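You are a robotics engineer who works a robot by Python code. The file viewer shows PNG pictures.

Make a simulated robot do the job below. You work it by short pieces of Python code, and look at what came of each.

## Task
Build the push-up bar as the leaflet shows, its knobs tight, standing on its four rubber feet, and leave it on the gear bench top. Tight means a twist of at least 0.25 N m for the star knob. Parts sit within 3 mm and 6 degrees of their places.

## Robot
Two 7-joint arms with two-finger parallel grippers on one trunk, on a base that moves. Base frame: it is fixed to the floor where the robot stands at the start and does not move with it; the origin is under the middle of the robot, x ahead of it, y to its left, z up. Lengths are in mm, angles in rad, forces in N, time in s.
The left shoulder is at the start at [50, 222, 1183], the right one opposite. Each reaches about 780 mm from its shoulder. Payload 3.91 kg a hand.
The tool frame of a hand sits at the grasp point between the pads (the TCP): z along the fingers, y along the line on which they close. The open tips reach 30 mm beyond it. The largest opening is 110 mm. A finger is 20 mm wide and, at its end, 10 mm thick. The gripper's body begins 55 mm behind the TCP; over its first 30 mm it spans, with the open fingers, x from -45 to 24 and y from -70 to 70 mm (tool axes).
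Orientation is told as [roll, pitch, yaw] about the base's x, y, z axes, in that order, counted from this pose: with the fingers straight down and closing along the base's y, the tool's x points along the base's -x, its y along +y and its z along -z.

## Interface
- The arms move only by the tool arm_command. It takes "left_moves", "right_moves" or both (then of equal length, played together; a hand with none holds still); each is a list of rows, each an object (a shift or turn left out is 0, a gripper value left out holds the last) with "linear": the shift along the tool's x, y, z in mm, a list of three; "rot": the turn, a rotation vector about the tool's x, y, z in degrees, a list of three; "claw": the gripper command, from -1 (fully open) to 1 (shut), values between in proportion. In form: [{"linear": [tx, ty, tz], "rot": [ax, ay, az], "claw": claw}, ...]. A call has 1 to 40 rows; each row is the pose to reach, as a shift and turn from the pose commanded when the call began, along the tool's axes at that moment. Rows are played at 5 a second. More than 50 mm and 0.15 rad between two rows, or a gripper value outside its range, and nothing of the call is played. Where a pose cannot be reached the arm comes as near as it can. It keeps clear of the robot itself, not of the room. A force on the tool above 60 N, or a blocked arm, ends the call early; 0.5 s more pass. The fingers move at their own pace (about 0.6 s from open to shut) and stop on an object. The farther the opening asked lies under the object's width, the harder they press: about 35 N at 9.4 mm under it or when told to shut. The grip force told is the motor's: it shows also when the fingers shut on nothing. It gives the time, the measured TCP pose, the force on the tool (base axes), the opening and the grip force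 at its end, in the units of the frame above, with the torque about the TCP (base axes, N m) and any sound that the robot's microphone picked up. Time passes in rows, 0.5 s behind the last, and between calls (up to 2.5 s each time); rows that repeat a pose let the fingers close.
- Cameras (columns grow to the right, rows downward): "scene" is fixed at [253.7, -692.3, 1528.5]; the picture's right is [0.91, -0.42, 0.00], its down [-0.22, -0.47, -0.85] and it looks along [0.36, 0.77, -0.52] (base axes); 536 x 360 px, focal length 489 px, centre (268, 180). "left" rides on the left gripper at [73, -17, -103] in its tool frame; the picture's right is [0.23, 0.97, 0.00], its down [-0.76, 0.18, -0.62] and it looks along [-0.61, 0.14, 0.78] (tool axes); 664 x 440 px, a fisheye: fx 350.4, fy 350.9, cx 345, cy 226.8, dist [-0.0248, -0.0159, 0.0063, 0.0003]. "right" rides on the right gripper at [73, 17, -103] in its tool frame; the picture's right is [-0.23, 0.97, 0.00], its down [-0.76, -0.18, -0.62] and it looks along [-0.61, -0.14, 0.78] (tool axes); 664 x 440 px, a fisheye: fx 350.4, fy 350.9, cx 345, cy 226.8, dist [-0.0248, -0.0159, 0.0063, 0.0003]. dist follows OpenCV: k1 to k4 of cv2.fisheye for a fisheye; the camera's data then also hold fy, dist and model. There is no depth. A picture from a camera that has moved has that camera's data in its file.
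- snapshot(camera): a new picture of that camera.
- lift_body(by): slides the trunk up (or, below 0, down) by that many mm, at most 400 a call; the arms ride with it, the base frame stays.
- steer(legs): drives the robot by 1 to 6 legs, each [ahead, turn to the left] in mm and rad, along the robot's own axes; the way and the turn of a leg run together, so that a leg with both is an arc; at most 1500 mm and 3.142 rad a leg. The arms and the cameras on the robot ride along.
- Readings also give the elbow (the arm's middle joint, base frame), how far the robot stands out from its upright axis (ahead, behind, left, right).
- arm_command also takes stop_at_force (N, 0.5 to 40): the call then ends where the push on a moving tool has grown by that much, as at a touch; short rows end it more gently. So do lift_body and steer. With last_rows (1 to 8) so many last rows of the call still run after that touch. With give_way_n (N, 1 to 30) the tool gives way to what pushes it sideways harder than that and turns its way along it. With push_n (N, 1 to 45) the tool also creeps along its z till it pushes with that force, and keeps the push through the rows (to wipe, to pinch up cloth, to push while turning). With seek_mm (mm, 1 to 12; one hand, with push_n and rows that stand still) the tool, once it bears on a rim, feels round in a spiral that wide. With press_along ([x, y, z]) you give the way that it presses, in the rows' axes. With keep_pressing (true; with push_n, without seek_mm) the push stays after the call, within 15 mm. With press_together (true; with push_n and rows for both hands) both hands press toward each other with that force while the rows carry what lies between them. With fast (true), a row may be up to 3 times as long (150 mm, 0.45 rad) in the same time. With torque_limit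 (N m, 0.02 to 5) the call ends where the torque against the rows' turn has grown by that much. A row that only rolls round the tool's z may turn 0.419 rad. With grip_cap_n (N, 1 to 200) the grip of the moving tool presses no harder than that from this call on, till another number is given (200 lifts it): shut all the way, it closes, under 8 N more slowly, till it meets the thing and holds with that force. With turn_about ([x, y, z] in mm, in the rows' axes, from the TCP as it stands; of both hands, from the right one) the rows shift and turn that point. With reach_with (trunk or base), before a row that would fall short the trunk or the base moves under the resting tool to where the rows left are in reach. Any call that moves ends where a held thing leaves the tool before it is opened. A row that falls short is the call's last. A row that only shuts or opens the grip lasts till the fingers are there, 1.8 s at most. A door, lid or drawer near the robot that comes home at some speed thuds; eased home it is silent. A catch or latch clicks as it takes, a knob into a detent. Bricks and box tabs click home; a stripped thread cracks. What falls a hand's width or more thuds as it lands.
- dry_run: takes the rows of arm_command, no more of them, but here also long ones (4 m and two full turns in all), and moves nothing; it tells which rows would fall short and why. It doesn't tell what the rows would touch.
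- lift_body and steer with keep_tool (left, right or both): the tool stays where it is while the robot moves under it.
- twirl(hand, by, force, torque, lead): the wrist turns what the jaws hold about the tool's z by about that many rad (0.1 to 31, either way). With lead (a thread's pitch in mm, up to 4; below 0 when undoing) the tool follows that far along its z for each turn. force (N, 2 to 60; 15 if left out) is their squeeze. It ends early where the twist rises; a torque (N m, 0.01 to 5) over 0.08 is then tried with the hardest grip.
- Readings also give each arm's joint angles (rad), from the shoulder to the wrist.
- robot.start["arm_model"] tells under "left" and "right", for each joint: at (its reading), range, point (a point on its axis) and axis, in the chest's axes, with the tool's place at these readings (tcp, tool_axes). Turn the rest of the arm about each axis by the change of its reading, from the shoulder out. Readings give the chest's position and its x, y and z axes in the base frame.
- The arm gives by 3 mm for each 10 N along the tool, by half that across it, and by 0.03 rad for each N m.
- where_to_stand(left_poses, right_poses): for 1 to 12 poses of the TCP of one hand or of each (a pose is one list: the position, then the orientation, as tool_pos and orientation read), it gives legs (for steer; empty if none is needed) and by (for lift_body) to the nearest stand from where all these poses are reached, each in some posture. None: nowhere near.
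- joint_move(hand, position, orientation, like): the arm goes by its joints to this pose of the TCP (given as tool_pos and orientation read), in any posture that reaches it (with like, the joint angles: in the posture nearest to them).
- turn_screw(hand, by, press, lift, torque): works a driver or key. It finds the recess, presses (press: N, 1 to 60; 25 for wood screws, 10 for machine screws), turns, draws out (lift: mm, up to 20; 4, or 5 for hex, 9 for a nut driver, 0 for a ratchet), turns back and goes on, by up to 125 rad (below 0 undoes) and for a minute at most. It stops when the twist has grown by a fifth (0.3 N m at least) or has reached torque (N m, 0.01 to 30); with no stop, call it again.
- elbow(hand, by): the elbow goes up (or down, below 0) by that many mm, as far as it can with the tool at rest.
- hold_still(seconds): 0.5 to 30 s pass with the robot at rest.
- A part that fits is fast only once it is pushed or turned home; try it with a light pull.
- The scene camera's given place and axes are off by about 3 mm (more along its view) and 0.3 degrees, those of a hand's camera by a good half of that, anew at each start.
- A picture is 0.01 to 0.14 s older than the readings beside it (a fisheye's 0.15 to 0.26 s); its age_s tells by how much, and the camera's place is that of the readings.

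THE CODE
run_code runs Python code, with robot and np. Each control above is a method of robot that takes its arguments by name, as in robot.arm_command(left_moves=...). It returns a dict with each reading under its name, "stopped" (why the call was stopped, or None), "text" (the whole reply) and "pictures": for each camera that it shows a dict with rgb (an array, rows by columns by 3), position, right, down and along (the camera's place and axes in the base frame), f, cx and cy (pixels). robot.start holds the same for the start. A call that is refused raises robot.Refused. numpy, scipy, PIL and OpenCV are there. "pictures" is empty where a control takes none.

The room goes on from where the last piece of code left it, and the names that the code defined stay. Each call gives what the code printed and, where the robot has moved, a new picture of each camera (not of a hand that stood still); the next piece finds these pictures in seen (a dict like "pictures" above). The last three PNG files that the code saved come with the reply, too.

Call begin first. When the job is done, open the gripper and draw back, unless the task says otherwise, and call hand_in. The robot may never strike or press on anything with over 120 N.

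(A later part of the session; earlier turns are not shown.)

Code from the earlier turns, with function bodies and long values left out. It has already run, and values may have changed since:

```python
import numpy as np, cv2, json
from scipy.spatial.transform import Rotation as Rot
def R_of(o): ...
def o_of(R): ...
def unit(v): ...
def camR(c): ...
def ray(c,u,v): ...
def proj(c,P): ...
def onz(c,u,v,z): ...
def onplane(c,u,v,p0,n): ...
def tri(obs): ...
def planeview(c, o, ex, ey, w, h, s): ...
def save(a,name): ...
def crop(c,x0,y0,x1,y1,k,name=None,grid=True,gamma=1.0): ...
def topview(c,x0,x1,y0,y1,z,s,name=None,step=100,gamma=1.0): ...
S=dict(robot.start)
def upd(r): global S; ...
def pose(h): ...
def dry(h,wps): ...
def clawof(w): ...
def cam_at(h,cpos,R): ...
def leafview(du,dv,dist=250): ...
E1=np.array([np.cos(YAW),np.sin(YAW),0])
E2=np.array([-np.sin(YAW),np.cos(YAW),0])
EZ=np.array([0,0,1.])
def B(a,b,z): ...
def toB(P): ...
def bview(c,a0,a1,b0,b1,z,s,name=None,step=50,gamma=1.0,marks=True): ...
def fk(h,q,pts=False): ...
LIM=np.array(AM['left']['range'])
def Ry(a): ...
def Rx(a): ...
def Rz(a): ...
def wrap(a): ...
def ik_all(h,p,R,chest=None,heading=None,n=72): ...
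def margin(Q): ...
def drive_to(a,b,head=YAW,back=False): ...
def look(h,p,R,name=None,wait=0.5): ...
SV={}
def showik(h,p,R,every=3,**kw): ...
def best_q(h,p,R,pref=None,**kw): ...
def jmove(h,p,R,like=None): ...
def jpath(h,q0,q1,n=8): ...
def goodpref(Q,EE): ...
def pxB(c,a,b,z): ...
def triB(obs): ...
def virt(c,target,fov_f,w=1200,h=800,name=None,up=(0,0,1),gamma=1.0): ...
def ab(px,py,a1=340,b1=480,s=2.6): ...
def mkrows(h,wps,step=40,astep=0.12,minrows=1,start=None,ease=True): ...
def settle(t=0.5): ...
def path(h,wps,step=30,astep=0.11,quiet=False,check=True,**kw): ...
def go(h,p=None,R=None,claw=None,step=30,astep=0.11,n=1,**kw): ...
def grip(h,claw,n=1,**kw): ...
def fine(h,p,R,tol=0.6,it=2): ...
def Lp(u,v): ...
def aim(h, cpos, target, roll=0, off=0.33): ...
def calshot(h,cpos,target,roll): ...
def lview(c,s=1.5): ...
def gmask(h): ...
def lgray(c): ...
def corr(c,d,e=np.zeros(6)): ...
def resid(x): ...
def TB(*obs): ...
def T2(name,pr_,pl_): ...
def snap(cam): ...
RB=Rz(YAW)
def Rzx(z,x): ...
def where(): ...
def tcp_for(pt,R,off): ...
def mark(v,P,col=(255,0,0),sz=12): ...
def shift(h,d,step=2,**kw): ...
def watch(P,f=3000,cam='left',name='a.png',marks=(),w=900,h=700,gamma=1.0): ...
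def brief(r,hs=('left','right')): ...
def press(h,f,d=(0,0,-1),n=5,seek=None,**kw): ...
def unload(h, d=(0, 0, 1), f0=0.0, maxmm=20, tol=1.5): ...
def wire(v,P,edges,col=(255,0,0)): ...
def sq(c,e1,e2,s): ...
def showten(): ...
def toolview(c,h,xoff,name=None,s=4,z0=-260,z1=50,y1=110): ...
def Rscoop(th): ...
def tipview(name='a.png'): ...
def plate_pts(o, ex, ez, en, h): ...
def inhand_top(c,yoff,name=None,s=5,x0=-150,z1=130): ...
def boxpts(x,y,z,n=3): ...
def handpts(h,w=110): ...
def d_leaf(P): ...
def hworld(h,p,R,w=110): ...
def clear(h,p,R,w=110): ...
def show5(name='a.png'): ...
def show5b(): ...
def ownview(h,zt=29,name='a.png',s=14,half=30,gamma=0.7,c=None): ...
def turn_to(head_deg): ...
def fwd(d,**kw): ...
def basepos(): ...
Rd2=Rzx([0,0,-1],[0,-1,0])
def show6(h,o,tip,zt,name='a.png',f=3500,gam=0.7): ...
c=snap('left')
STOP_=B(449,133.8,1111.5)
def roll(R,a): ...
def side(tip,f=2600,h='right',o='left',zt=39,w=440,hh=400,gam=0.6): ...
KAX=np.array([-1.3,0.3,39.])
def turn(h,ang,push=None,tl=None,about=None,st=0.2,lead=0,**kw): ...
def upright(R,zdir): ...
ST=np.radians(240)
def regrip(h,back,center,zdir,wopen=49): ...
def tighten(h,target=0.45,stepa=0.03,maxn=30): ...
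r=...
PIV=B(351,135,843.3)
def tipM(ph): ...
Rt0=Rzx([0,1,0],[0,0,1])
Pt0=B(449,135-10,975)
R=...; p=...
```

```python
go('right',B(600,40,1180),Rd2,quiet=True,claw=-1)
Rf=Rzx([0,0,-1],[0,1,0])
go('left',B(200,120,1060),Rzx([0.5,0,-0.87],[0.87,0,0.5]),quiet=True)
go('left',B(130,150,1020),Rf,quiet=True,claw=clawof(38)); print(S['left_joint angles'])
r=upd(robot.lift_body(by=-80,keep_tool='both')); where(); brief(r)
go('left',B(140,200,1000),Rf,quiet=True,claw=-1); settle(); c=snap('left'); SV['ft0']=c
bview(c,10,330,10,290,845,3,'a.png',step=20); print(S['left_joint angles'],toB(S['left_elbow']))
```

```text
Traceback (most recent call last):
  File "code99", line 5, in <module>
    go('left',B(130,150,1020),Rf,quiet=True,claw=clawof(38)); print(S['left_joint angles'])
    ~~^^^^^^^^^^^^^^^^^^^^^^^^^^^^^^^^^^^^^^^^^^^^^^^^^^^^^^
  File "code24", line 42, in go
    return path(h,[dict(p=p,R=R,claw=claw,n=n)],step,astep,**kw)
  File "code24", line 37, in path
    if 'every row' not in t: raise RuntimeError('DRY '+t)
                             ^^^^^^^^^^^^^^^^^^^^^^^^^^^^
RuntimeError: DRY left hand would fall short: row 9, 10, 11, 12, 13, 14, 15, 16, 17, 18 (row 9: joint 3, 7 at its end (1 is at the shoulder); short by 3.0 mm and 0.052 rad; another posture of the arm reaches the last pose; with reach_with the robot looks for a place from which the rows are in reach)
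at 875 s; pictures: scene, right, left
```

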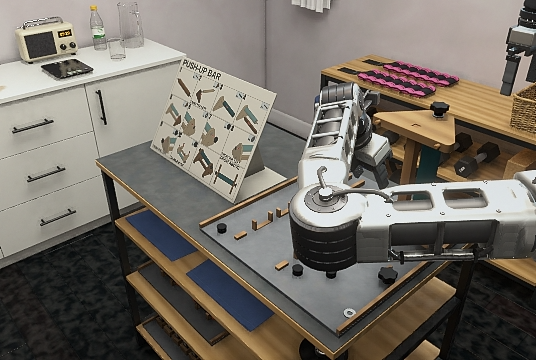

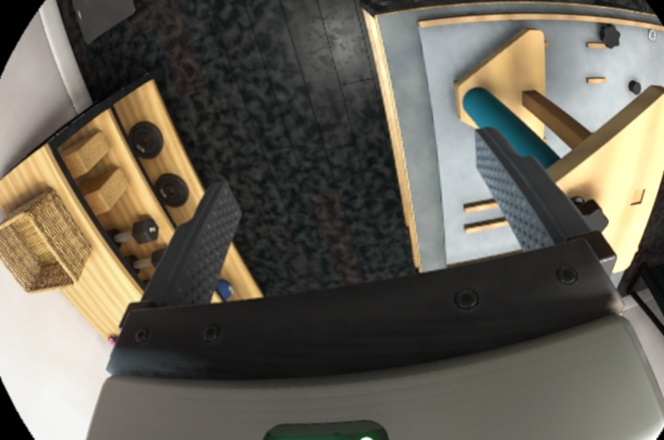

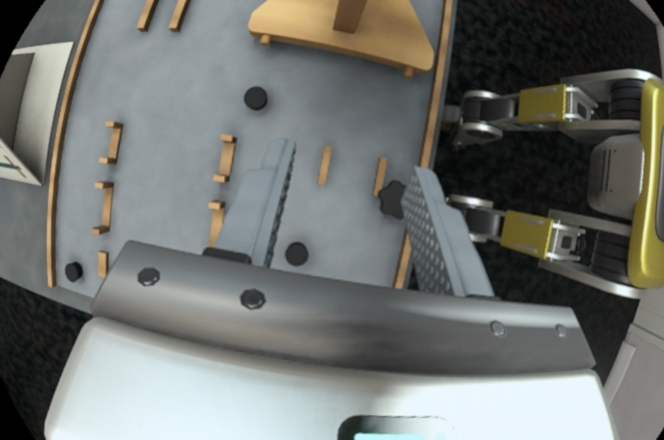

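```python
go('left',B(140,130,1040),Rd2,quiet=True); print(S['left_joint angles'])
r=upd(robot.lift_body(by=-80,keep_tool='both')); where()
go('left',B(140,90,1000),Rd2,quiet=True,claw=-1); settle(); c=snap('left'); SV['ft0']=c
bview(c,10,330,10,290,845,3,'a.png',step=20); print(S['left_joint angles'],toB(S['left_elbow']))
def findfoot(c,ab_,ztop=845,r=11,zb=829,rng=12,dbg=False):
    s=4; half=40; a0,b0=ab_
    im=planeview(c,B(a0+half,b0+half,ztop),-E2,-E1,2*half,2*half,s); g=cv2.cvtColor(im,cv2.COLOR_RGB2GRAY).astype(np.float32)
    cam=toB(c['position']); T=np.zeros((2*half*s,2*half*s),np.uint8)
    for z in np.linspace(zb,ztop,9):
        k=(cam[2]-ztop)/(cam[2]-z); ca=cam[0]+(a0-cam[0])*k; cb=cam[1]+(b0-cam[1])*k
        cv2.circle(T,(int(round((b0+half-cb)*s*16)),int(round((a0+half-ca)*s*16))),int(round(r*k*s*16)),255,-1,cv2.LINE_AA,4)
    Tf=T/255.; K=cv2.GaussianBlur(Tf,(0,0),1.5)-cv2.GaussianBlur(Tf,(0,0),6)
    m=rng*s; res=cv2.matchTemplate(-g,K[m:-m,m:-m].astype(np.float32),cv2.TM_CCORR); _,_,_,(ix,iy)=cv2.minMaxLoc(res)
    out=np.array([a0-(iy-m)/s,b0-(ix-m)/s])
    if dbg:
        im=np.ascontiguousarray(im); cs,_=cv2.findContours(np.roll(T,(iy-m,ix-m),(0,1))//128,cv2.RETR_EXTERNAL,cv2.CHAIN_APPROX_NONE); cv2.drawContours(im,cs,-1,(255,0,0),1); return out,im
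    return out
res=[findfoot(c,x,dbg=True) for x in ((75,187),(132,135),(262,200))]; print([x[0] for x in res]); save(np.hstack([x[1] for x in res]),'b.png')
```

```text
[1.492, 0.702, -1.457, 1.777, 1.529, -1.646, 1.025]
base [ 314.7 -304.6    0. ] 92.2 chest [ 315.6 -308.2 1149.3] [492.0, 293.0, 459.0, 549.0]
[1.541, 0.771, -1.396, 1.948, 1.609, -1.721, 1.143] [-109.6  -49.7 1145.2]
[array([ 86.25, 187.75]), array([133.5, 136. ]), array([254.5, 208.5])]
at 882 s; pictures: scene, left, a.png, b.png
```

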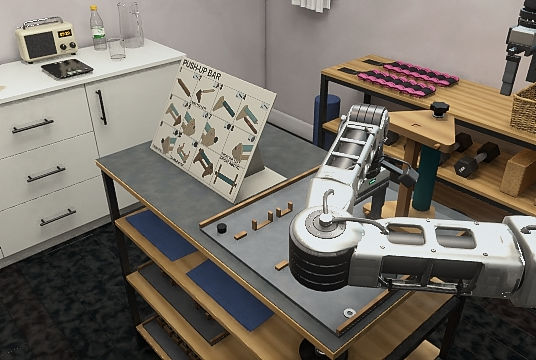

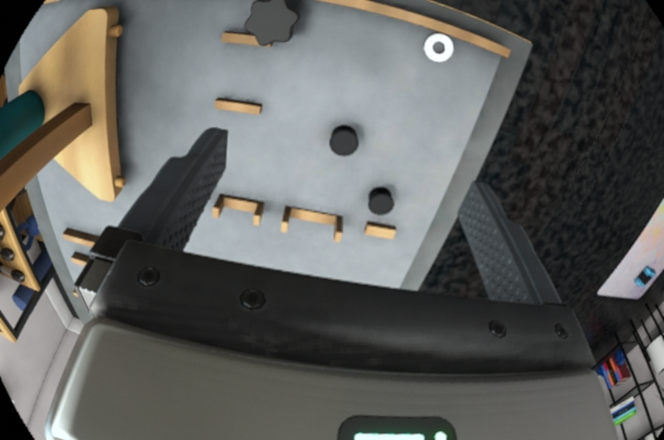

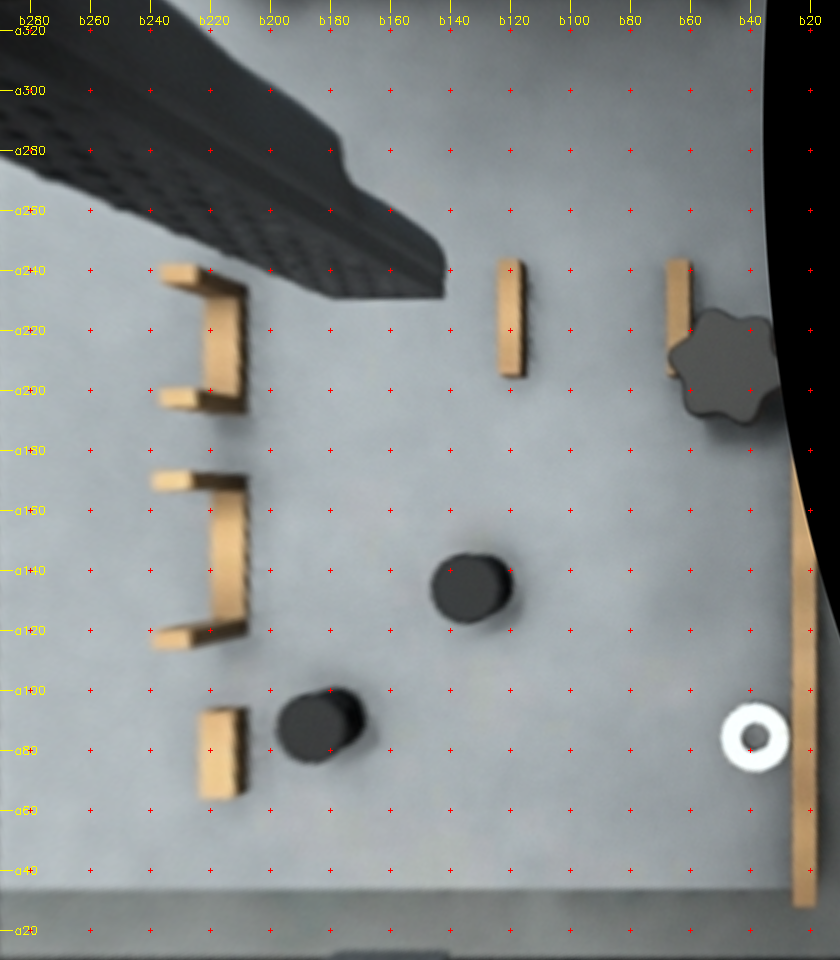

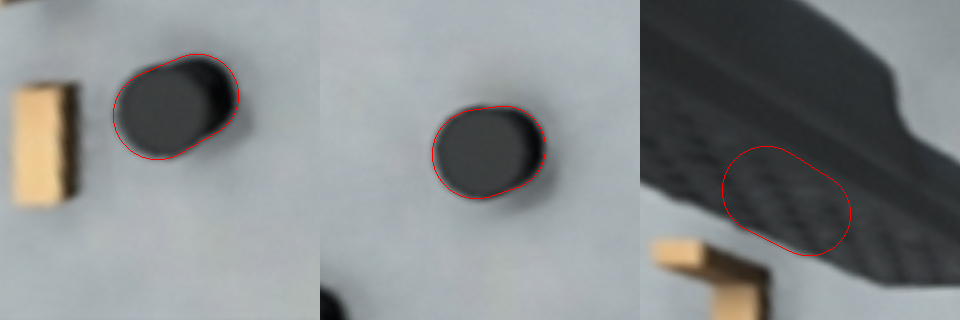

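```python
def pickfoot(h,ab_,R,zg=864,cap=20):
    go(h,B(*ab_,905),R,claw=clawof(40),quiet=True,step=25); settle()
    q,im=findfoot(snap(h),ab_,ztop=844,dbg=True); print('foot at',q)
    go(h,B(*q,882),R,step=6,quiet=True); fine(h,B(*q,880),R,tol=1.0,it=1)
    r=go(h,B(*q,zg),R,step=2,stop_at_force=3,quiet=True)
    if r['stopped']: raise RuntimeError('touch')
    grip(h,1,n=5,grip_cap_n=cap); zg=pose(h)[0][2]
    if not 17<S[h+'_grip_width']<25: raise RuntimeError('width')
    shift(h,[0,0,20],step=4,quiet=True); p,_=pose(h); go(h,p+EZ*45,R,quiet=True,step=20)
    return zg,im
def putdown(h,ab_,R,zg,wopen=40):
    go(h,B(*ab_,zg+65),R,quiet=True,step=25); go(h,B(*ab_,zg+10),R,quiet=True,step=12); settle()
    r=go(h,B(*ab_,zg-6),R,step=1,stop_at_force=2.5,quiet=True,check=False)
    upd(robot.arm_command(**{h+'_moves':[{'claw':clawof(wopen)}]},grip_cap_n=200)); shift(h,[0,0,20],step=4,quiet=True); p,_=pose(h); go(h,p+EZ*45,R,quiet=True,step=20)
ims=[]
for src,dst in (((86,186),(95,285)),((133.5,135),(145,280))):
    zg,im=pickfoot('left',src,Rd2); ims.append(im); putdown('left',dst,Rd2,zg)
save(np.hstack(ims),'a.png')
```

```text
foot at [ 85.25 186.75]
left at [ 84.8 187.3 880.6] err [-0.4  0.6  0.6] [0.003 0.003 0.006]
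left B [ 86.6 189.1 865. ] z [ 0.002 -0.001 -1.   ] x [-0.004 -1.     0.001] F [ 0.4 -0.3 -0.6] T [-0.02  0.03  0.01] w 22.5 g 17.5
left B [ 94.5 284.  864.6] z [-0.001  0.    -1.   ] x [-0.001 -1.     0.   ] F [ 0.5 -0.3  0.4] T [ 0.02 -0.02 -0.02] w 22.5 g 17.1
   t 901.5 | stopped in row 13 (left hand): the force on the tool changed by as much as was asked; the commanded pose now lies on the row's line, as far along as the tool got
foot at [132.5 135.5]
left at [131.7 136.8 880.4] err [-0.8  1.3  0.4] [-0.     0.001 -0.001]
left B [132.6 136.4 865.1] z [ 0.005 -0.006 -1.   ] x [ 0.008 -1.     0.006] F [ 0.1  0.1 -0.9] T [-0.02 -0.03  0.  ] w 22.3 g 20.5
left B [144.5 280.  863.8] z [-0.003 -0.005 -1.   ] x [-0.001 -1.     0.005] F [ 0.4 -0.3  0.6] T [-0.02  0.02 -0.04] w 22.3 g 20.7
   t 925.3 | stopped in row 15 (left hand): the force on the tool changed by as much as was asked; the commanded pose now lies on the row's line, as far along as the tool got
at 929 s; pictures: scene, left, a.png
```

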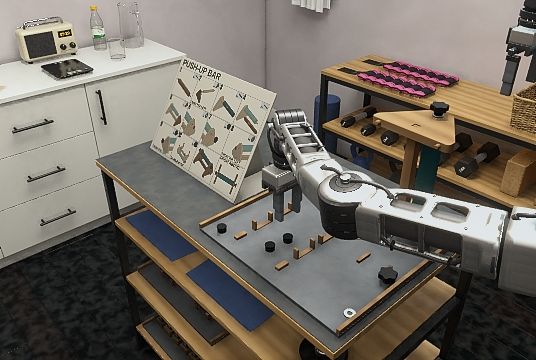

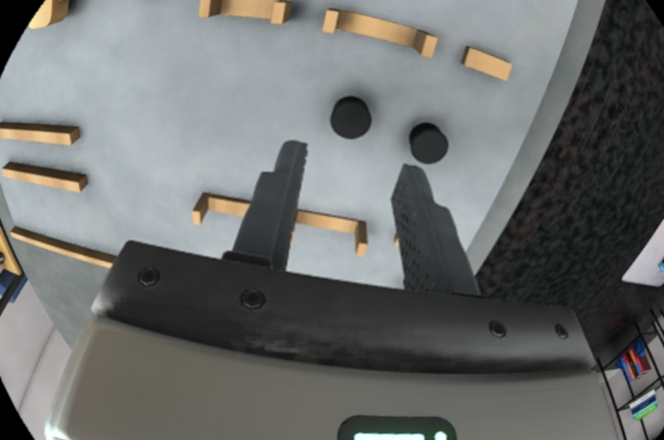

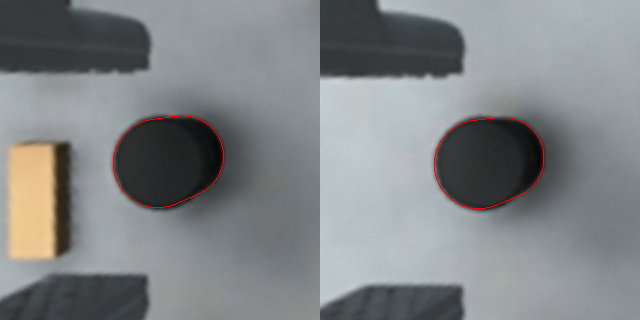

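```python
go('left',B(220,170,950),Rd2,quiet=True); settle(); q=findfoot(snap('left'),(268,205),ztop=844,rng=15); print(q)
zg,im=pickfoot('left',tuple(q),Rd2); putdown('left',(196,275),Rd2,zg)
Rtl=Rzx([0,np.sin(0.85),-np.cos(0.85)],[0,-1,0]); print((RB.T@Rtl).round(2))
pf=tcp_for(B(55,409,840),Rtl,[0,0,25.]); print(toB(pf)); clear('left',pf,Rtl,40)
save(im,'a.png')
```

```text
[279.75 205.  ]
foot at [280.5  205.25]
left at [281.1 204.4 881. ] err [ 0.6 -0.8  1. ] [-0.004  0.005  0.009]
left B [279.1 205.3 863.4] z [ 0.004 -0.001 -1.   ] x [-0.002 -1.     0.001] F [-0.7  0.4  0.2] T [-0.02  0.07  0.04] w 22.4 g 17.3
left B [196.  275.5 863.8] z [ 0.    -0.004 -1.   ] x [ 0.003 -1.     0.004] F [ 0.9  0.  -0.5] T [ 0.   -0.02  0.02] w 22.4 g 17.0
   t 950.8 | stopped in row 13 (left hand): the force on the tool changed by as much as was asked; the commanded pose now lies on the row's line, as far along as the tool got
[[-0.   -1.   -0.  ]
 [-0.66 -0.    0.75]
 [-0.75  0.   -0.66]]
[ 55.  390.2 856.5]
clear: leaflet 95 lowest 829 other hand 494
at 954 s; pictures: scene, left, a.png
```

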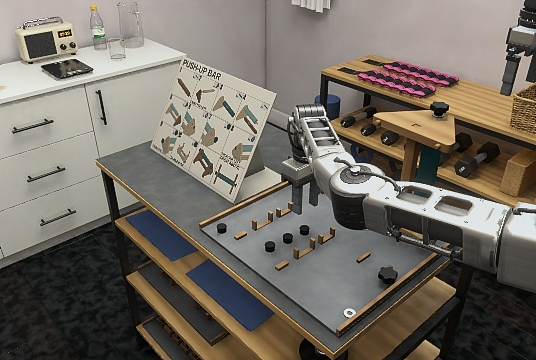

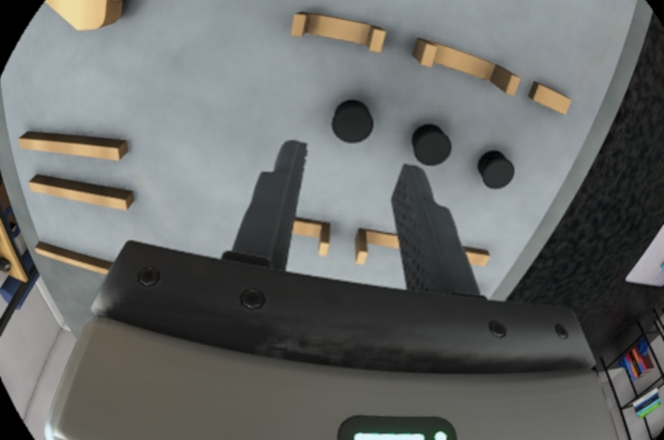

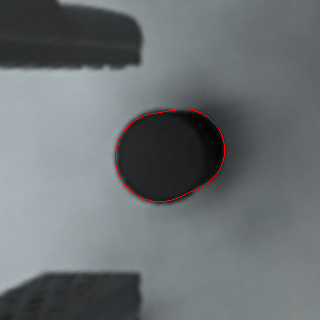

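```python
go('left',B(110,220,1000),Rd2,quiet=True)
go('left',B(90,220,1000),roll(Rd2,np.pi/2),quiet=True); go('left',B(80,230,1000),roll(Rd2,np.pi-1e-3),quiet=True); print(S['left_joint angles'])
Rtl=Rzx([0,np.sin(0.85),-np.cos(0.85)],[0,1,0])
pf=tcp_for(B(55,409,841),Rtl,[0,0,25.]); clear('left',pf,Rtl,40)
go('left',pf+EZ*45,Rtl,quiet=True,claw=clawof(40)); settle(); print(S['left_joint angles'],toB(S['left_elbow']))
q,im=findfoot(snap('left'),(55,409),ztop=844,dbg=True); print(q); save(im,'a.png')
```

```text
[1.522, 0.59, -1.367, 1.262, 1.475, -1.726, -2.525]
clear: leaflet 95 lowest 830 other hand 493
[1.237, 0.524, -1.407, 1.011, 0.801, -0.684, -2.41] [ -49.5  -17.  1075.7]
[ 55.75 409.5 ]
at 967 s; pictures: scene, left, a.png
```

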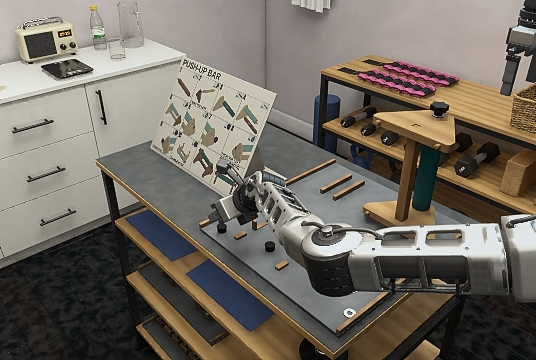

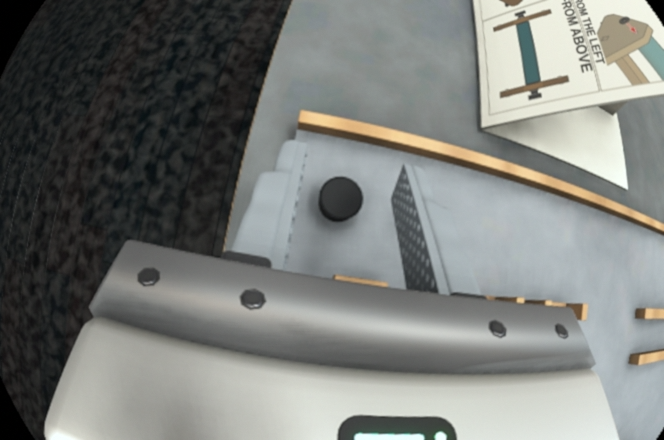

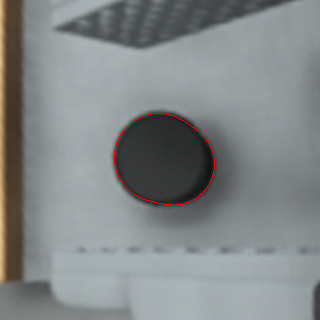

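```python
pf=tcp_for(B(*q,841.5),Rtl,[0,0,25.])
go('left',pf+EZ*15,Rtl,step=6,quiet=True); fine('left',pf+EZ*14,Rtl,tol=1,it=1)
go('left',pf,Rtl,step=2,stop_at_force=3); grip('left',1,n=5,grip_cap_n=20); zg=pose('left')[0][2]
shift('left',[0,0,20],step=4,quiet=True); shift('left',[0,0,40],step=10,quiet=True)
d=toB(tcp_for(B(46,292,841.5),Rtl,[0,0,25.])); putdown('left',tuple(d[:2]),Rtl,zg,wopen=36)
settle(); print(findfoot(snap('left'),(46,292),ztop=844))
go('left',B(80,150,980),roll(Rd2,np.pi-1e-3),quiet=True); go('left',B(82,100,980),roll(Rd2,np.pi/2),quiet=True); go('left',B(82,60,960),Rd2,quiet=True,claw=clawof(36))
go('left',B(81,41,895),Rd2,quiet=True,step=15); settle(1); print(S['left_joint angles'])
c=snap('left'); bview(c,50,115,10,75,831,12,'a.png',step=10);
```

```text
left at [ 55.  390.6 872.3] err [-0.8 -0.1  0.3] [-0.003 -0.006 -0.009]
left B [ 56.5 390.8 856.8] z [-0.     0.755 -0.656] x [0.    0.656 0.755] F [ 0.1  0.7 -0.6] T [ 0.01 -0.04  0.  ] w 40.5 g 0.1
left B [ 55.9 391.3 857.3] z [-0.003  0.753 -0.658] x [0.001 0.658 0.753] F [-0.1  0.1  0.3] T [-0.02 -0.01  0.02] w 22.5 g 16.7
left B [ 46.7 273.9 856.2] z [ 0.002  0.749 -0.662] x [-0.004  0.662  0.749] F [-0.1 -0.1  0.3] T [ 0.   -0.02  0.01] w 22.5 g 17.3
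   t 984.0 | stopped in row 14 (left hand): the force on the tool changed by as much as was asked; the commanded pose now lies on the row's line, as far along as the tool got
[ 46.25 291.25]
[1.197, 1.025, -1.401, 2.135, 1.33, -1.55, 1.052]
at 1001 s; pictures: scene, left, a.png
```

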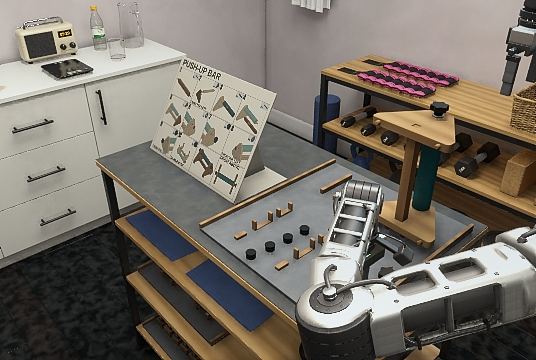

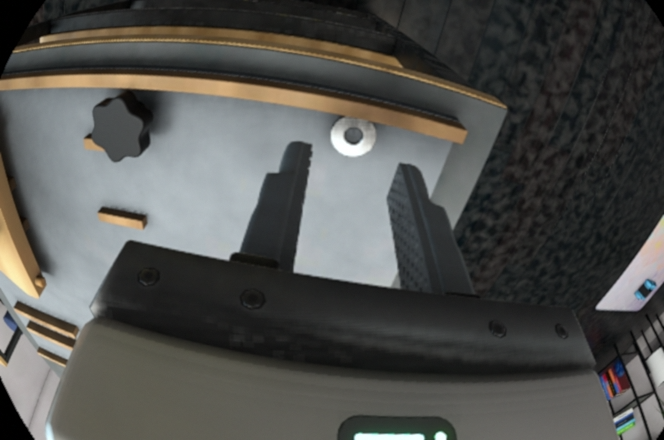

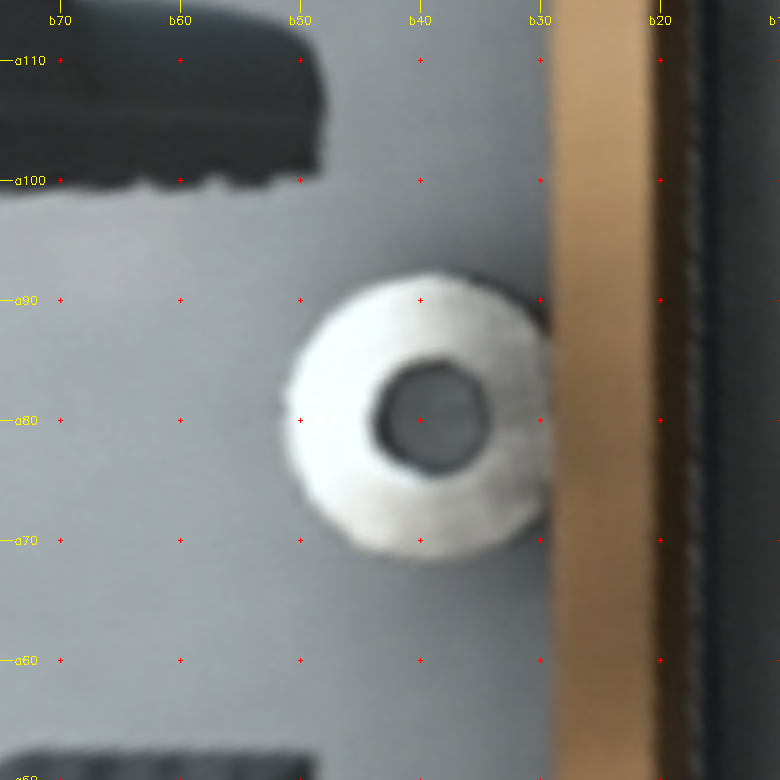

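```python
def pickwasher(h,ab_,R):
    go(h,B(*ab_,875),R,step=5,quiet=True); fine(h,B(*ab_,872),R)
    shift(h,[0,0,-20],step=1,stop_at_force=2.5); settle()
    a=ownview(h,name=None,s=8); return a
a0=pickwasher('left',(80.3,39.7),Rd2); save(a0,'a.png')
```

```text
left at [ 80.9  38.5 872.7] err [ 0.6 -1.2  0.7] [ 0.002 -0.002 -0.004]
left B [ 81.4  37.6 858.8] z [ 0.002  0.001 -1.   ] x [-0.004 -1.    -0.001] F [-0.1 -0.1 -0.5] T [-0.02  0.03 -0.02] w 36.2 g 0.1
   t 1008.9 | stopped in row 16 (left hand): the force on the tool changed by as much as was asked; the commanded pose now lies on the row's line, as far along as the tool got
at 1009 s; pictures: scene, left, a.png
```

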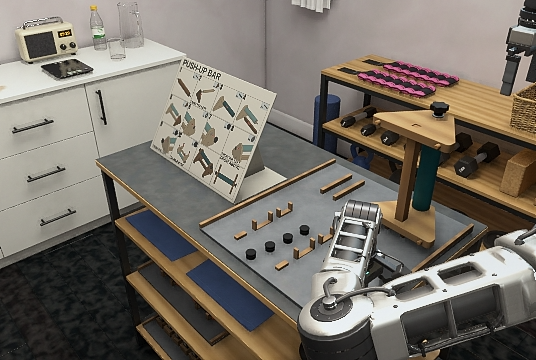

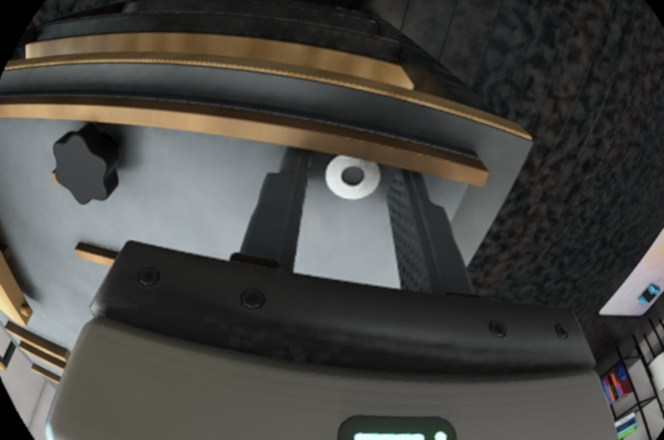

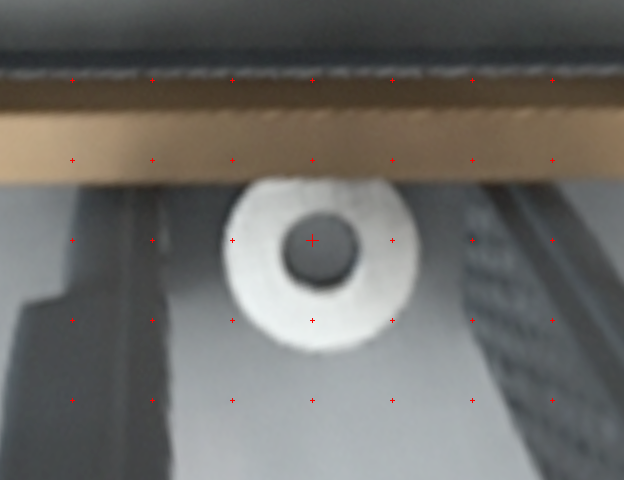

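```python
shift('left',[0,0.5,-1.5],step=2); grip('left',1,n=6,grip_cap_n=20)
shift('left',[0,3,25],step=3,quiet=True); settle(); a0=ownview('left',name=None,s=8); print(S['left_grip_width'])
assert 19<S['left_grip_width']<24
go('left',B(85,50,930),Rd2,quiet=True,step=20); putdown('left',(263,50),Rd2,860,wopen=34)
settle(); c=snap('left'); a1=bview(c,233,293,20,80,831,8,step=10)
go('left',B(120,80,1020),Rd2,quiet=True)
go('right',B(520,-70,1130),Rd2,quiet=True,claw=clawof(36)); go('right',B(330,-70,1020),Rd2,quiet=True); print(S['right_joint angles'],toB(S['right_elbow']))
save(np.hstack([a0,a1]),'a.png')
```

```text
left B [ 79.2  39.  860. ] z [ 0.     0.001 -1.   ] x [-0.004 -1.    -0.001] F [-1.1 -2.4  3.4] T [-0.08  0.15  0.04] w 36.5 g 0.1
left B [ 80.   39.6 858.3] z [ 0.001  0.001 -1.   ] x [-0.006 -1.    -0.001] F [ 0.6 -0.8  5. ] T [-0.04  0.04  0.  ] w 21.8 g 21.0
21.5
left B [262.4  50.8 858.8] z [ 0.     0.002 -1.   ] x [-0.004 -1.    -0.002] F [-0.2 -0.3 -0.7] T [ 0.   -0.05 -0.02] w 21.5 g 20.2
   t 1024.0 | stopped in row 13 (left hand): the force on the tool changed by as much as was asked; the commanded pose now lies on the row's line, as far along as the tool got
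[2.084, 0.29, -1.775, 2.297, 1.923, -1.222, 1.936] [ 590.8    9.4 1301.8]
at 1035 s; pictures: scene, right, left, a.png
```

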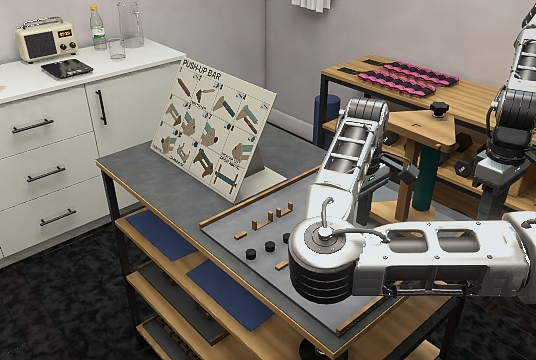

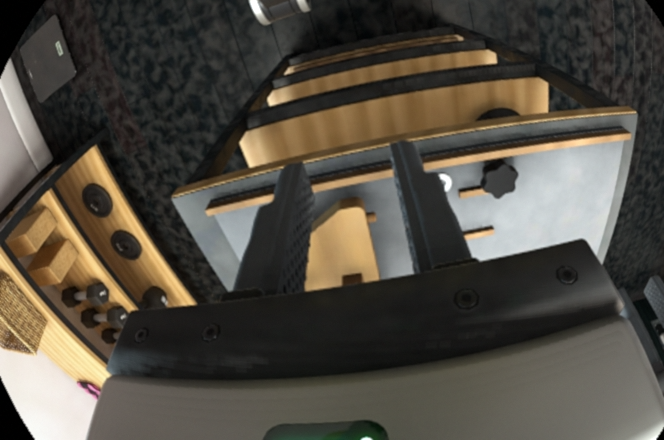

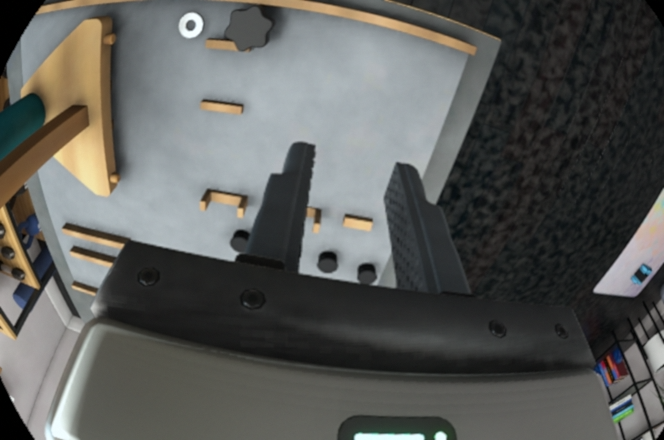

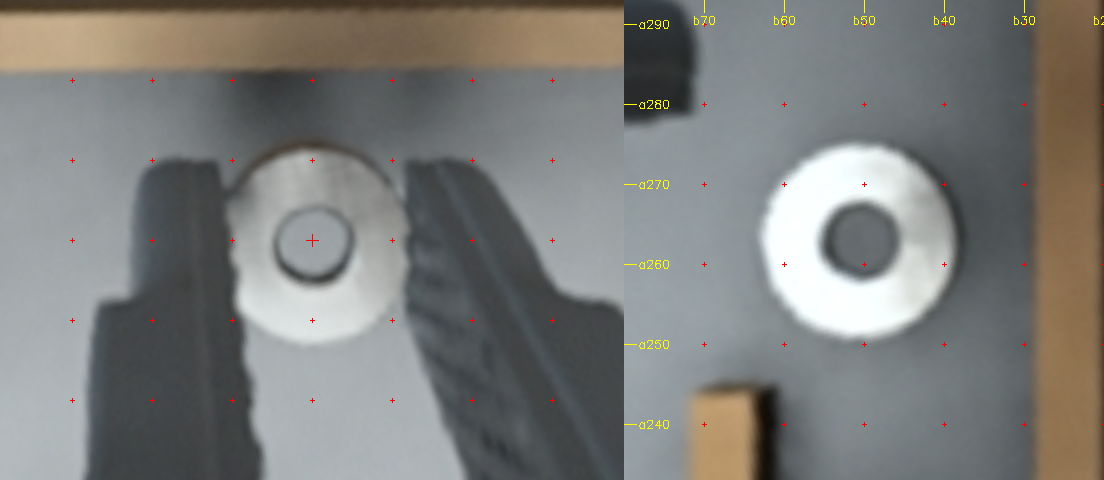

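```python
go('right',B(520,-70,1130),Rd2,quiet=True,claw=-1); go('right',B(660,30,1100),Rd2,quiet=True)
pr_,Rr_=aim('right',B(720,70,960),B(400,135,890),0,off=0.25); print(toB(pr_))
go('right',pr_,Rr_); print(S['right_joint angles'],toB(S['right_elbow']))
go('left',B(230,60,1000),Rzx([0.1,0.1,-1],[0,-1,0]),quiet=True); settle(); c=snap('left'); bview(c,320,490,20,250,861.5,4,'b.png',step=20)
go('left',B(200,20,1010),roll(Rd2,np.pi/2),quiet=True,claw=clawof(60))
go('left',B(260,20,1000),Rzx([0.3,0.7,-0.6],[-0.7,0.6,0.4]),quiet=True); print(S['left_joint angles'])
dry('left',[dict(p=B(300,0,985),R=Rt0),dict(p=B(449,10,975))])
```

```text
[601.2 111.5 979.5]
right B [600.5 110.5 978.6] z [-0.88   0.176 -0.442] x [ 0.433 -0.088 -0.897] F [0.2 0.5 1.1] T [ 0.01 -0.   -0.01] w 109.6 g 0.1
[1.688, 1.47, -2.032, 1.719, 2.766, -0.991, -1.695] [ 826.4 -191.2 1158.3]
Traceback (most recent call last):
  File "code107", line 7, in <module>
    go('left',B(260,20,1000),Rzx([0.3,0.7,-0.6],[-0.7,0.6,0.4]),quiet=True); print(S['left_joint angles'])
    ~~^^^^^^^^^^^^^^^^^^^^^^^^^^^^^^^^^^^^^^^^^^^^^^^^^^^^^^^^^^^^^^^^^^^^^
  File "code24", line 42, in go
    return path(h,[dict(p=p,R=R,claw=claw,n=n)],step,astep,**kw)
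  File "code24", line 37, in path
    if 'every row' not in t: raise RuntimeError('DRY '+t)
                             ^^^^^^^^^^^^^^^^^^^^^^^^^^^^
RuntimeError: DRY left hand would fall short: row 10, 11, 12, 13, 14, 15 (row 10: joint 4 at its end (1 is at the shoulder); short by 2.0 mm and 0.052 rad; the last pose is in reach with the trunk moved by -200.0 mm; with reach_with the robot looks for a place from which the rows are in reach)
at 1050 s; pictures: scene, right, left, b.png
```

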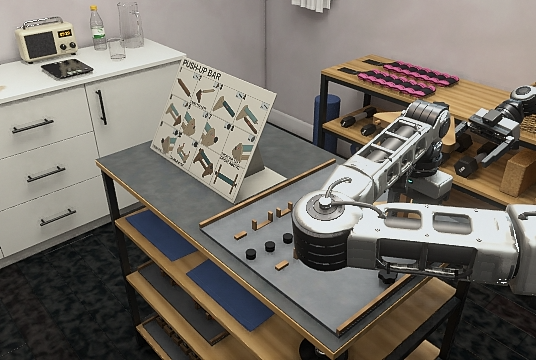

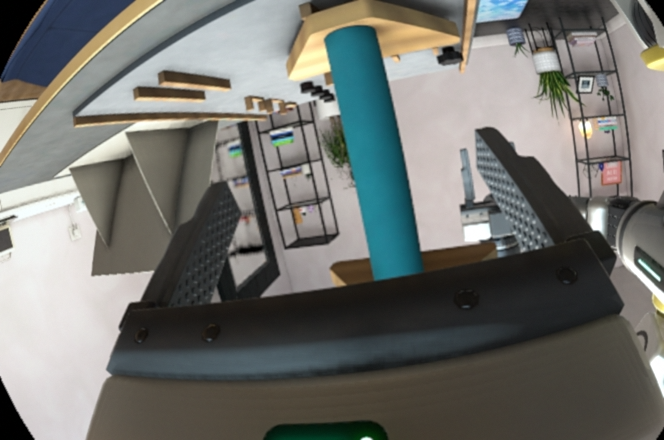

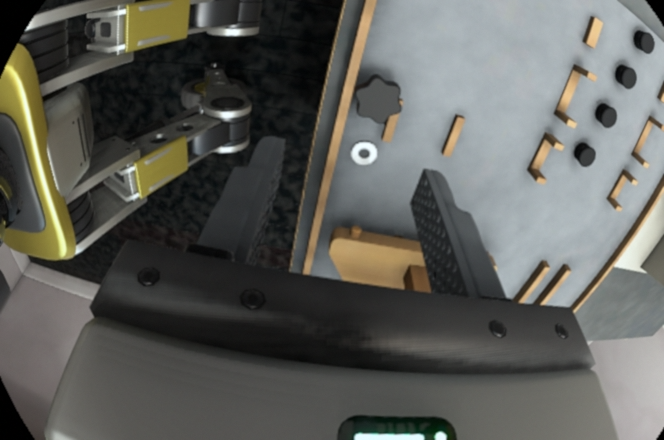

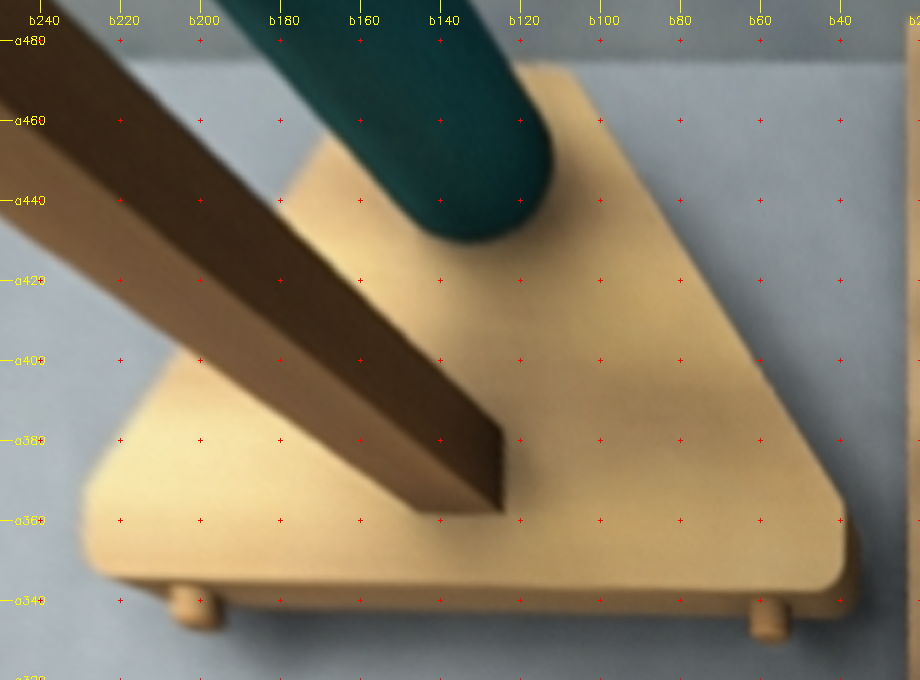

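```python
r=upd(robot.steer(legs=[[-70,0]],keep_tool='both')); where(); brief(r)
go('left',B(240,70,1000),Rzx([0.1,0.6,-0.8],[-1,0,0]),quiet=True); print(S['left_joint angles'])
go('left',B(250,70,990),Rzx([0,1,-0.1],[-1,0,0.3]),quiet=True); print(S['left_joint angles'],toB(S['left_elbow']))
go('left',B(270,-10,985),Rzx([0.2,1,0],[-0.5,0,1]),quiet=True); print(S['left_joint angles'],toB(S['left_elbow']))
go('left',B(450,-10,975),Rt0,quiet=True); print(S['left_joint angles'],toB(S['left_elbow']))
go('left',B(450,60,975),Rt0,quiet=True,step=15); fine('left',B(450,60,975),Rt0)
go('right',pr_,Rr_,quiet=True); settle()
c=snap('left'); v=virt(c,B(450,134,980),1000,700,500); wire(v,[B(450+s*21,134,z) for s in (-1,1) for z in (900,1040)],[(0,1),(2,3)])
v2=watch(B(420,135,900),cam='right',f=1100,w=600,h=500,name=None); save(np.hstack([v['rgb'],v2['rgb']]),'a.png')
```

```text
base [ 320.9 -376.1    0. ] 92.2 chest [ 318.  -373.7 1163.9] [548.0, 293.0, 434.0, 556.0]
left B [ 200.7   23.  1009. ] z [ 0.006  0.004 -1.   ] x [-1.     0.002 -0.006] F [-0.2 -0.3 -0.2] T [-0.02 -0.02  0.02] w 59.6 g 0.1
right B [600.5 113.6 978.7] z [-0.879  0.178 -0.442] x [ 0.433 -0.089 -0.897] F [-0.3  0.5 -0.1] T [-0.03 -0.03  0.01] w 109.6 g 0.0
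[1.421, 0.586, -1.457, 2.136, 0.85, -1.499, -0.113]
[1.374, 0.405, -2.005, 2.176, -0.279, -1.798, 0.045] [ -18.8  -65.4 1102.3]
[1.171, 0.438, -2.077, 2.339, -0.696, -1.833, -0.927] [ -27.2  -87.6 1048.2]
[0.649, -0.204, -1.63, 1.66, -0.934, -1.754, -1.772] [ 166.1 -157.7  934.2]
left at [450.9  61.2 976. ] err [0.9 1.2 1. ] [ 0.001  0.    -0.002]
at 1067 s; pictures: scene, left, a.png
```

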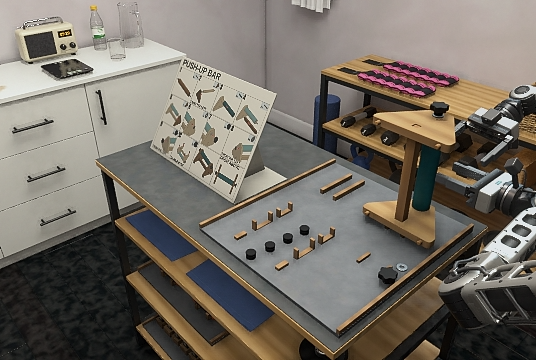

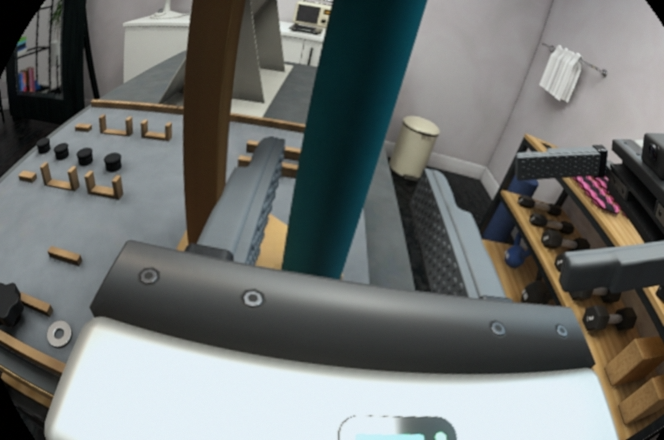

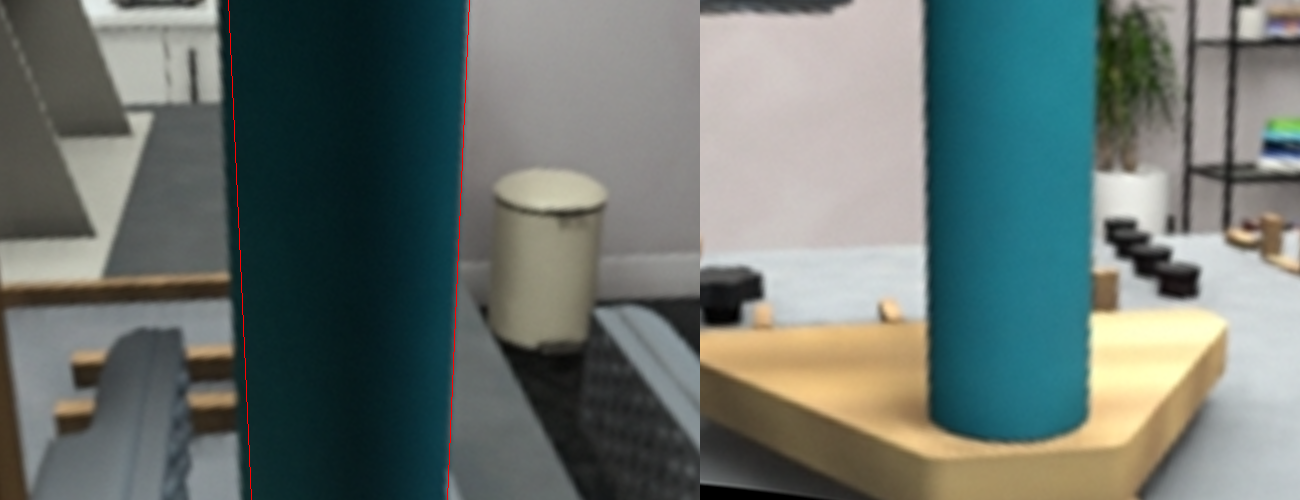

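```python
print(PIV, Pt0, Rt0, KAX, ST)
print(toB(pose('left')[0]), toB(pose('right')[0]))
```

```text
[906.40202551  18.16957927 843.3       ] [1003.1422352    36.75268527  975.        ] [[ 0.          0.95782249 -0.28736052]
 [ 0.          0.28736052  0.95782249]
 [ 1.         -0.          0.        ]] [-1.3  0.3 39. ] 4.1887902047863905
[450.9  61.2 976.2] [600.5 112.1 978.4]
at 1067 s; pictures: none, as the robot has not moved
```

```python
for c in ['scene','left','right']:
    s=snap(c); save(s['rgb'],c+'.png')
print(np.round(S['left_joint angles'],2), toB(S['left_elbow']), np.round(S['right_joint angles'],2), toB(S['right_elbow']))
```

```text
[ 0.73 -0.2  -1.52  1.52 -0.85 -1.58 -1.71] [ 167.2 -136.6  950.4] [ 1.61  1.24 -1.97  1.43  2.87 -1.05 -1.73] [ 807.3 -186.1 1157.5]
at 1067 s; pictures: scene.png, left.png, right.png
```

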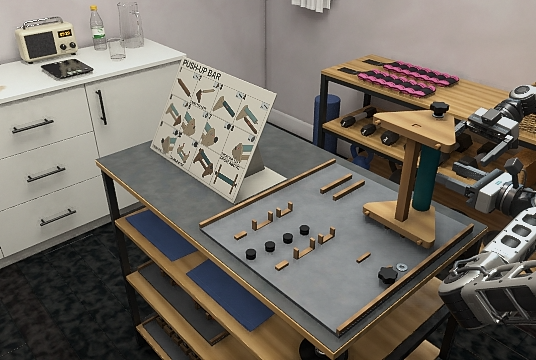

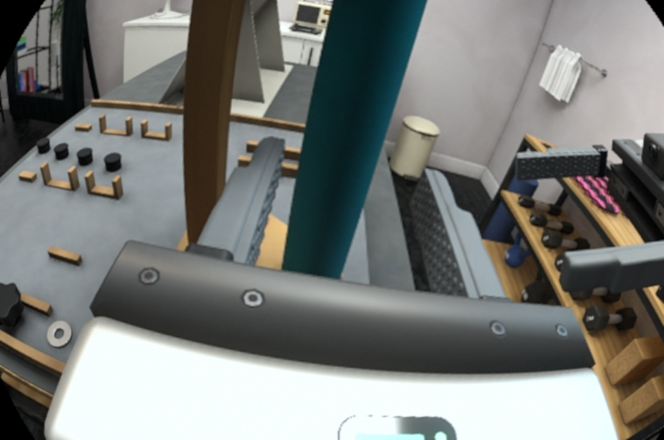

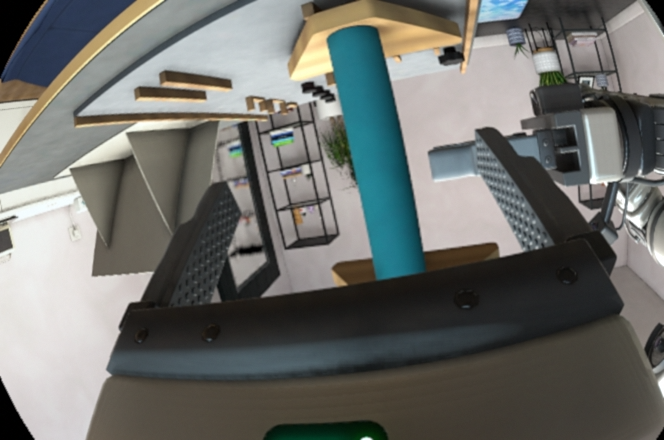

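```python
go('left',B(449,95,975),Rt0,step=8,stop_at_force=4)
go('left',B(449,124,975),Rt0,step=4,stop_at_force=4); settle()
fine('left',B(449,124,975),Rt0)
p0=pose('left')[0]
wps=[dict(p=PIV+tipM(ph)@(p0-PIV),R=tipM(ph)@Rt0) for ph in np.radians([15,30,45,60,75,90])]
for w in wps: print(toB(w['p']),(RB.T@w['R'])[:,0].round(2))
dry('left',wps)
print(LIM)
```

```text
left B [448.3  95.1 975.6] z [-0.007  1.    -0.   ] x [0. 0. 1.] F [-0.5 -0.5  0.6] T [-0.04 -0.02 -0.01] w 59.6 g 0.1
left B [450.3 123.9 973. ] z [-0.     1.    -0.001] x [0.    0.001 1.   ] F [ 0.3  0.1 -0.6] T [-0.02 -0.03  0.  ] w 59.6 g 0.0
left at [449.9 124.7 975.6] err [0.9 0.7 0.6] [-0.    -0.001  0.   ]
[412.3 124.7 996.7] [-0.26  0.    0.97]
[ 370.5  124.7 1007.3] [-0.5   0.    0.87]
[ 327.4  124.7 1006.8] [-0.71  0.    0.71]
[285.9 124.7 995.1] [-0.87  0.    0.5 ]
[248.8 124.7 973.1] [-0.97  0.    0.26]
[218.7 124.7 942.2] [-1.  0.  0.]
every row is in reach
[[-1.15192  2.96706]
 [-0.40143  2.56563]
 [-2.56563  2.56563]
 [ 0.03491  2.51327]
 [-2.86234  2.86234]
 [-2.00713  2.00713]
 [-3.00197  3.00197]]
at 1074 s; pictures: scene, left
```

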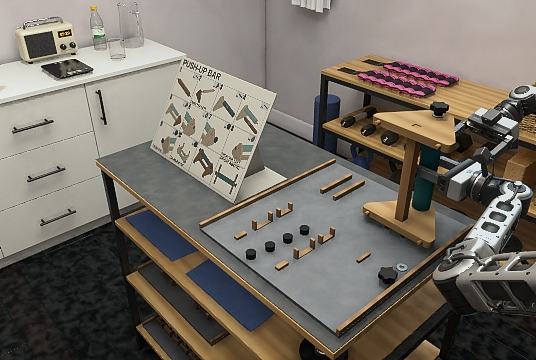

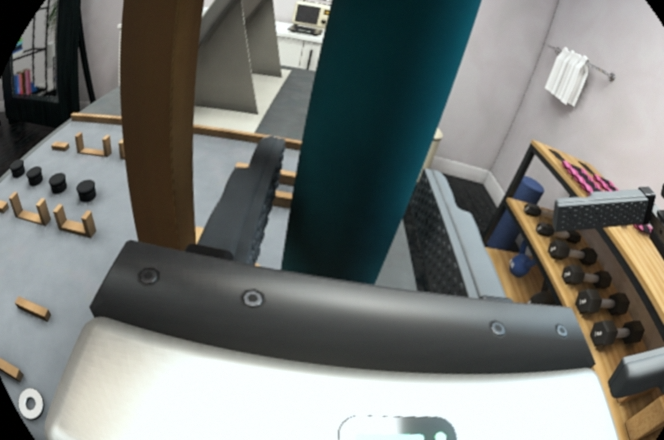

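```python
grip('left',clawof(48),n=2)
grip('left',1,n=6,grip_cap_n=15)
grip('left',1,n=4,grip_cap_n=200)
brief(settle(),('left',))
Pg=np.mean([pose('left')[0]],axis=0); print(toB(Pg))
Pg=B(449.5,124.3,975.3)
def tip(ph0,ph1,da=0,dz=0,dax=0,n=None,**kw):
    n=n or int(np.ceil(abs(ph1-ph0)/1.25))
    wps=[]
    for i in range(n):
        ph=np.radians(ph0+(ph1-ph0)*(i+1)/n); M=tipM(ph)
        wps.append(dict(p=PIV+M@(Pg-PIV+EZ*dax)+E1*da+EZ*dz,R=M@Rt0,step=100))
    path('left',wps,check=False,quiet=True,**kw); brief(settle(),('left',))
v=watch(B(420,134,860),f=1100,cam='right',name='a.png')
tip(0,8,stop_at_force=8)
v=watch(B(420,134,860),f=1100,cam='right',name='b.png')
```

```text
left B [449.8 124.7 975.6] z [ 0.002  1.    -0.001] x [-0.001  0.001  1.   ] F [ 0.   0.  -0.2] T [-0.    0.03 -0.01] w 47.8 g 0.0
left B [449.7 124.7 975.7] z [0.001 1.    0.   ] x [ 0. -0.  1.] F [ 1.3  0.1 -0.2] T [-0.01  0.    0.02] w 42.1 g 13.4
left B [449.7 124.7 975.7] z [0.004 1.    0.   ] x [ 0. -0.  1.] F [ 0.3 -0.2  0.7] T [-0.03 -0.03 -0.01] w 41.8 g 33.5
left B [449.7 124.7 975.7] z [-0.  1.  0.] x [ 0. -0.  1.] F [ 0.  -0.3  0.4] T [ 0.03  0.05 -0.01] w 41.8 g 33.7
[449.7 124.7 975.7]
left B [430.6 122.1 989.3] z [-0.004  1.     0.002] x [-0.134 -0.002  0.991] F [ 0.5  0.2 -0.5] T [-0.02  0.18  0.  ] w 41.8 g 33.8
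at 1080 s; pictures: scene, left, a.png, b.png
```

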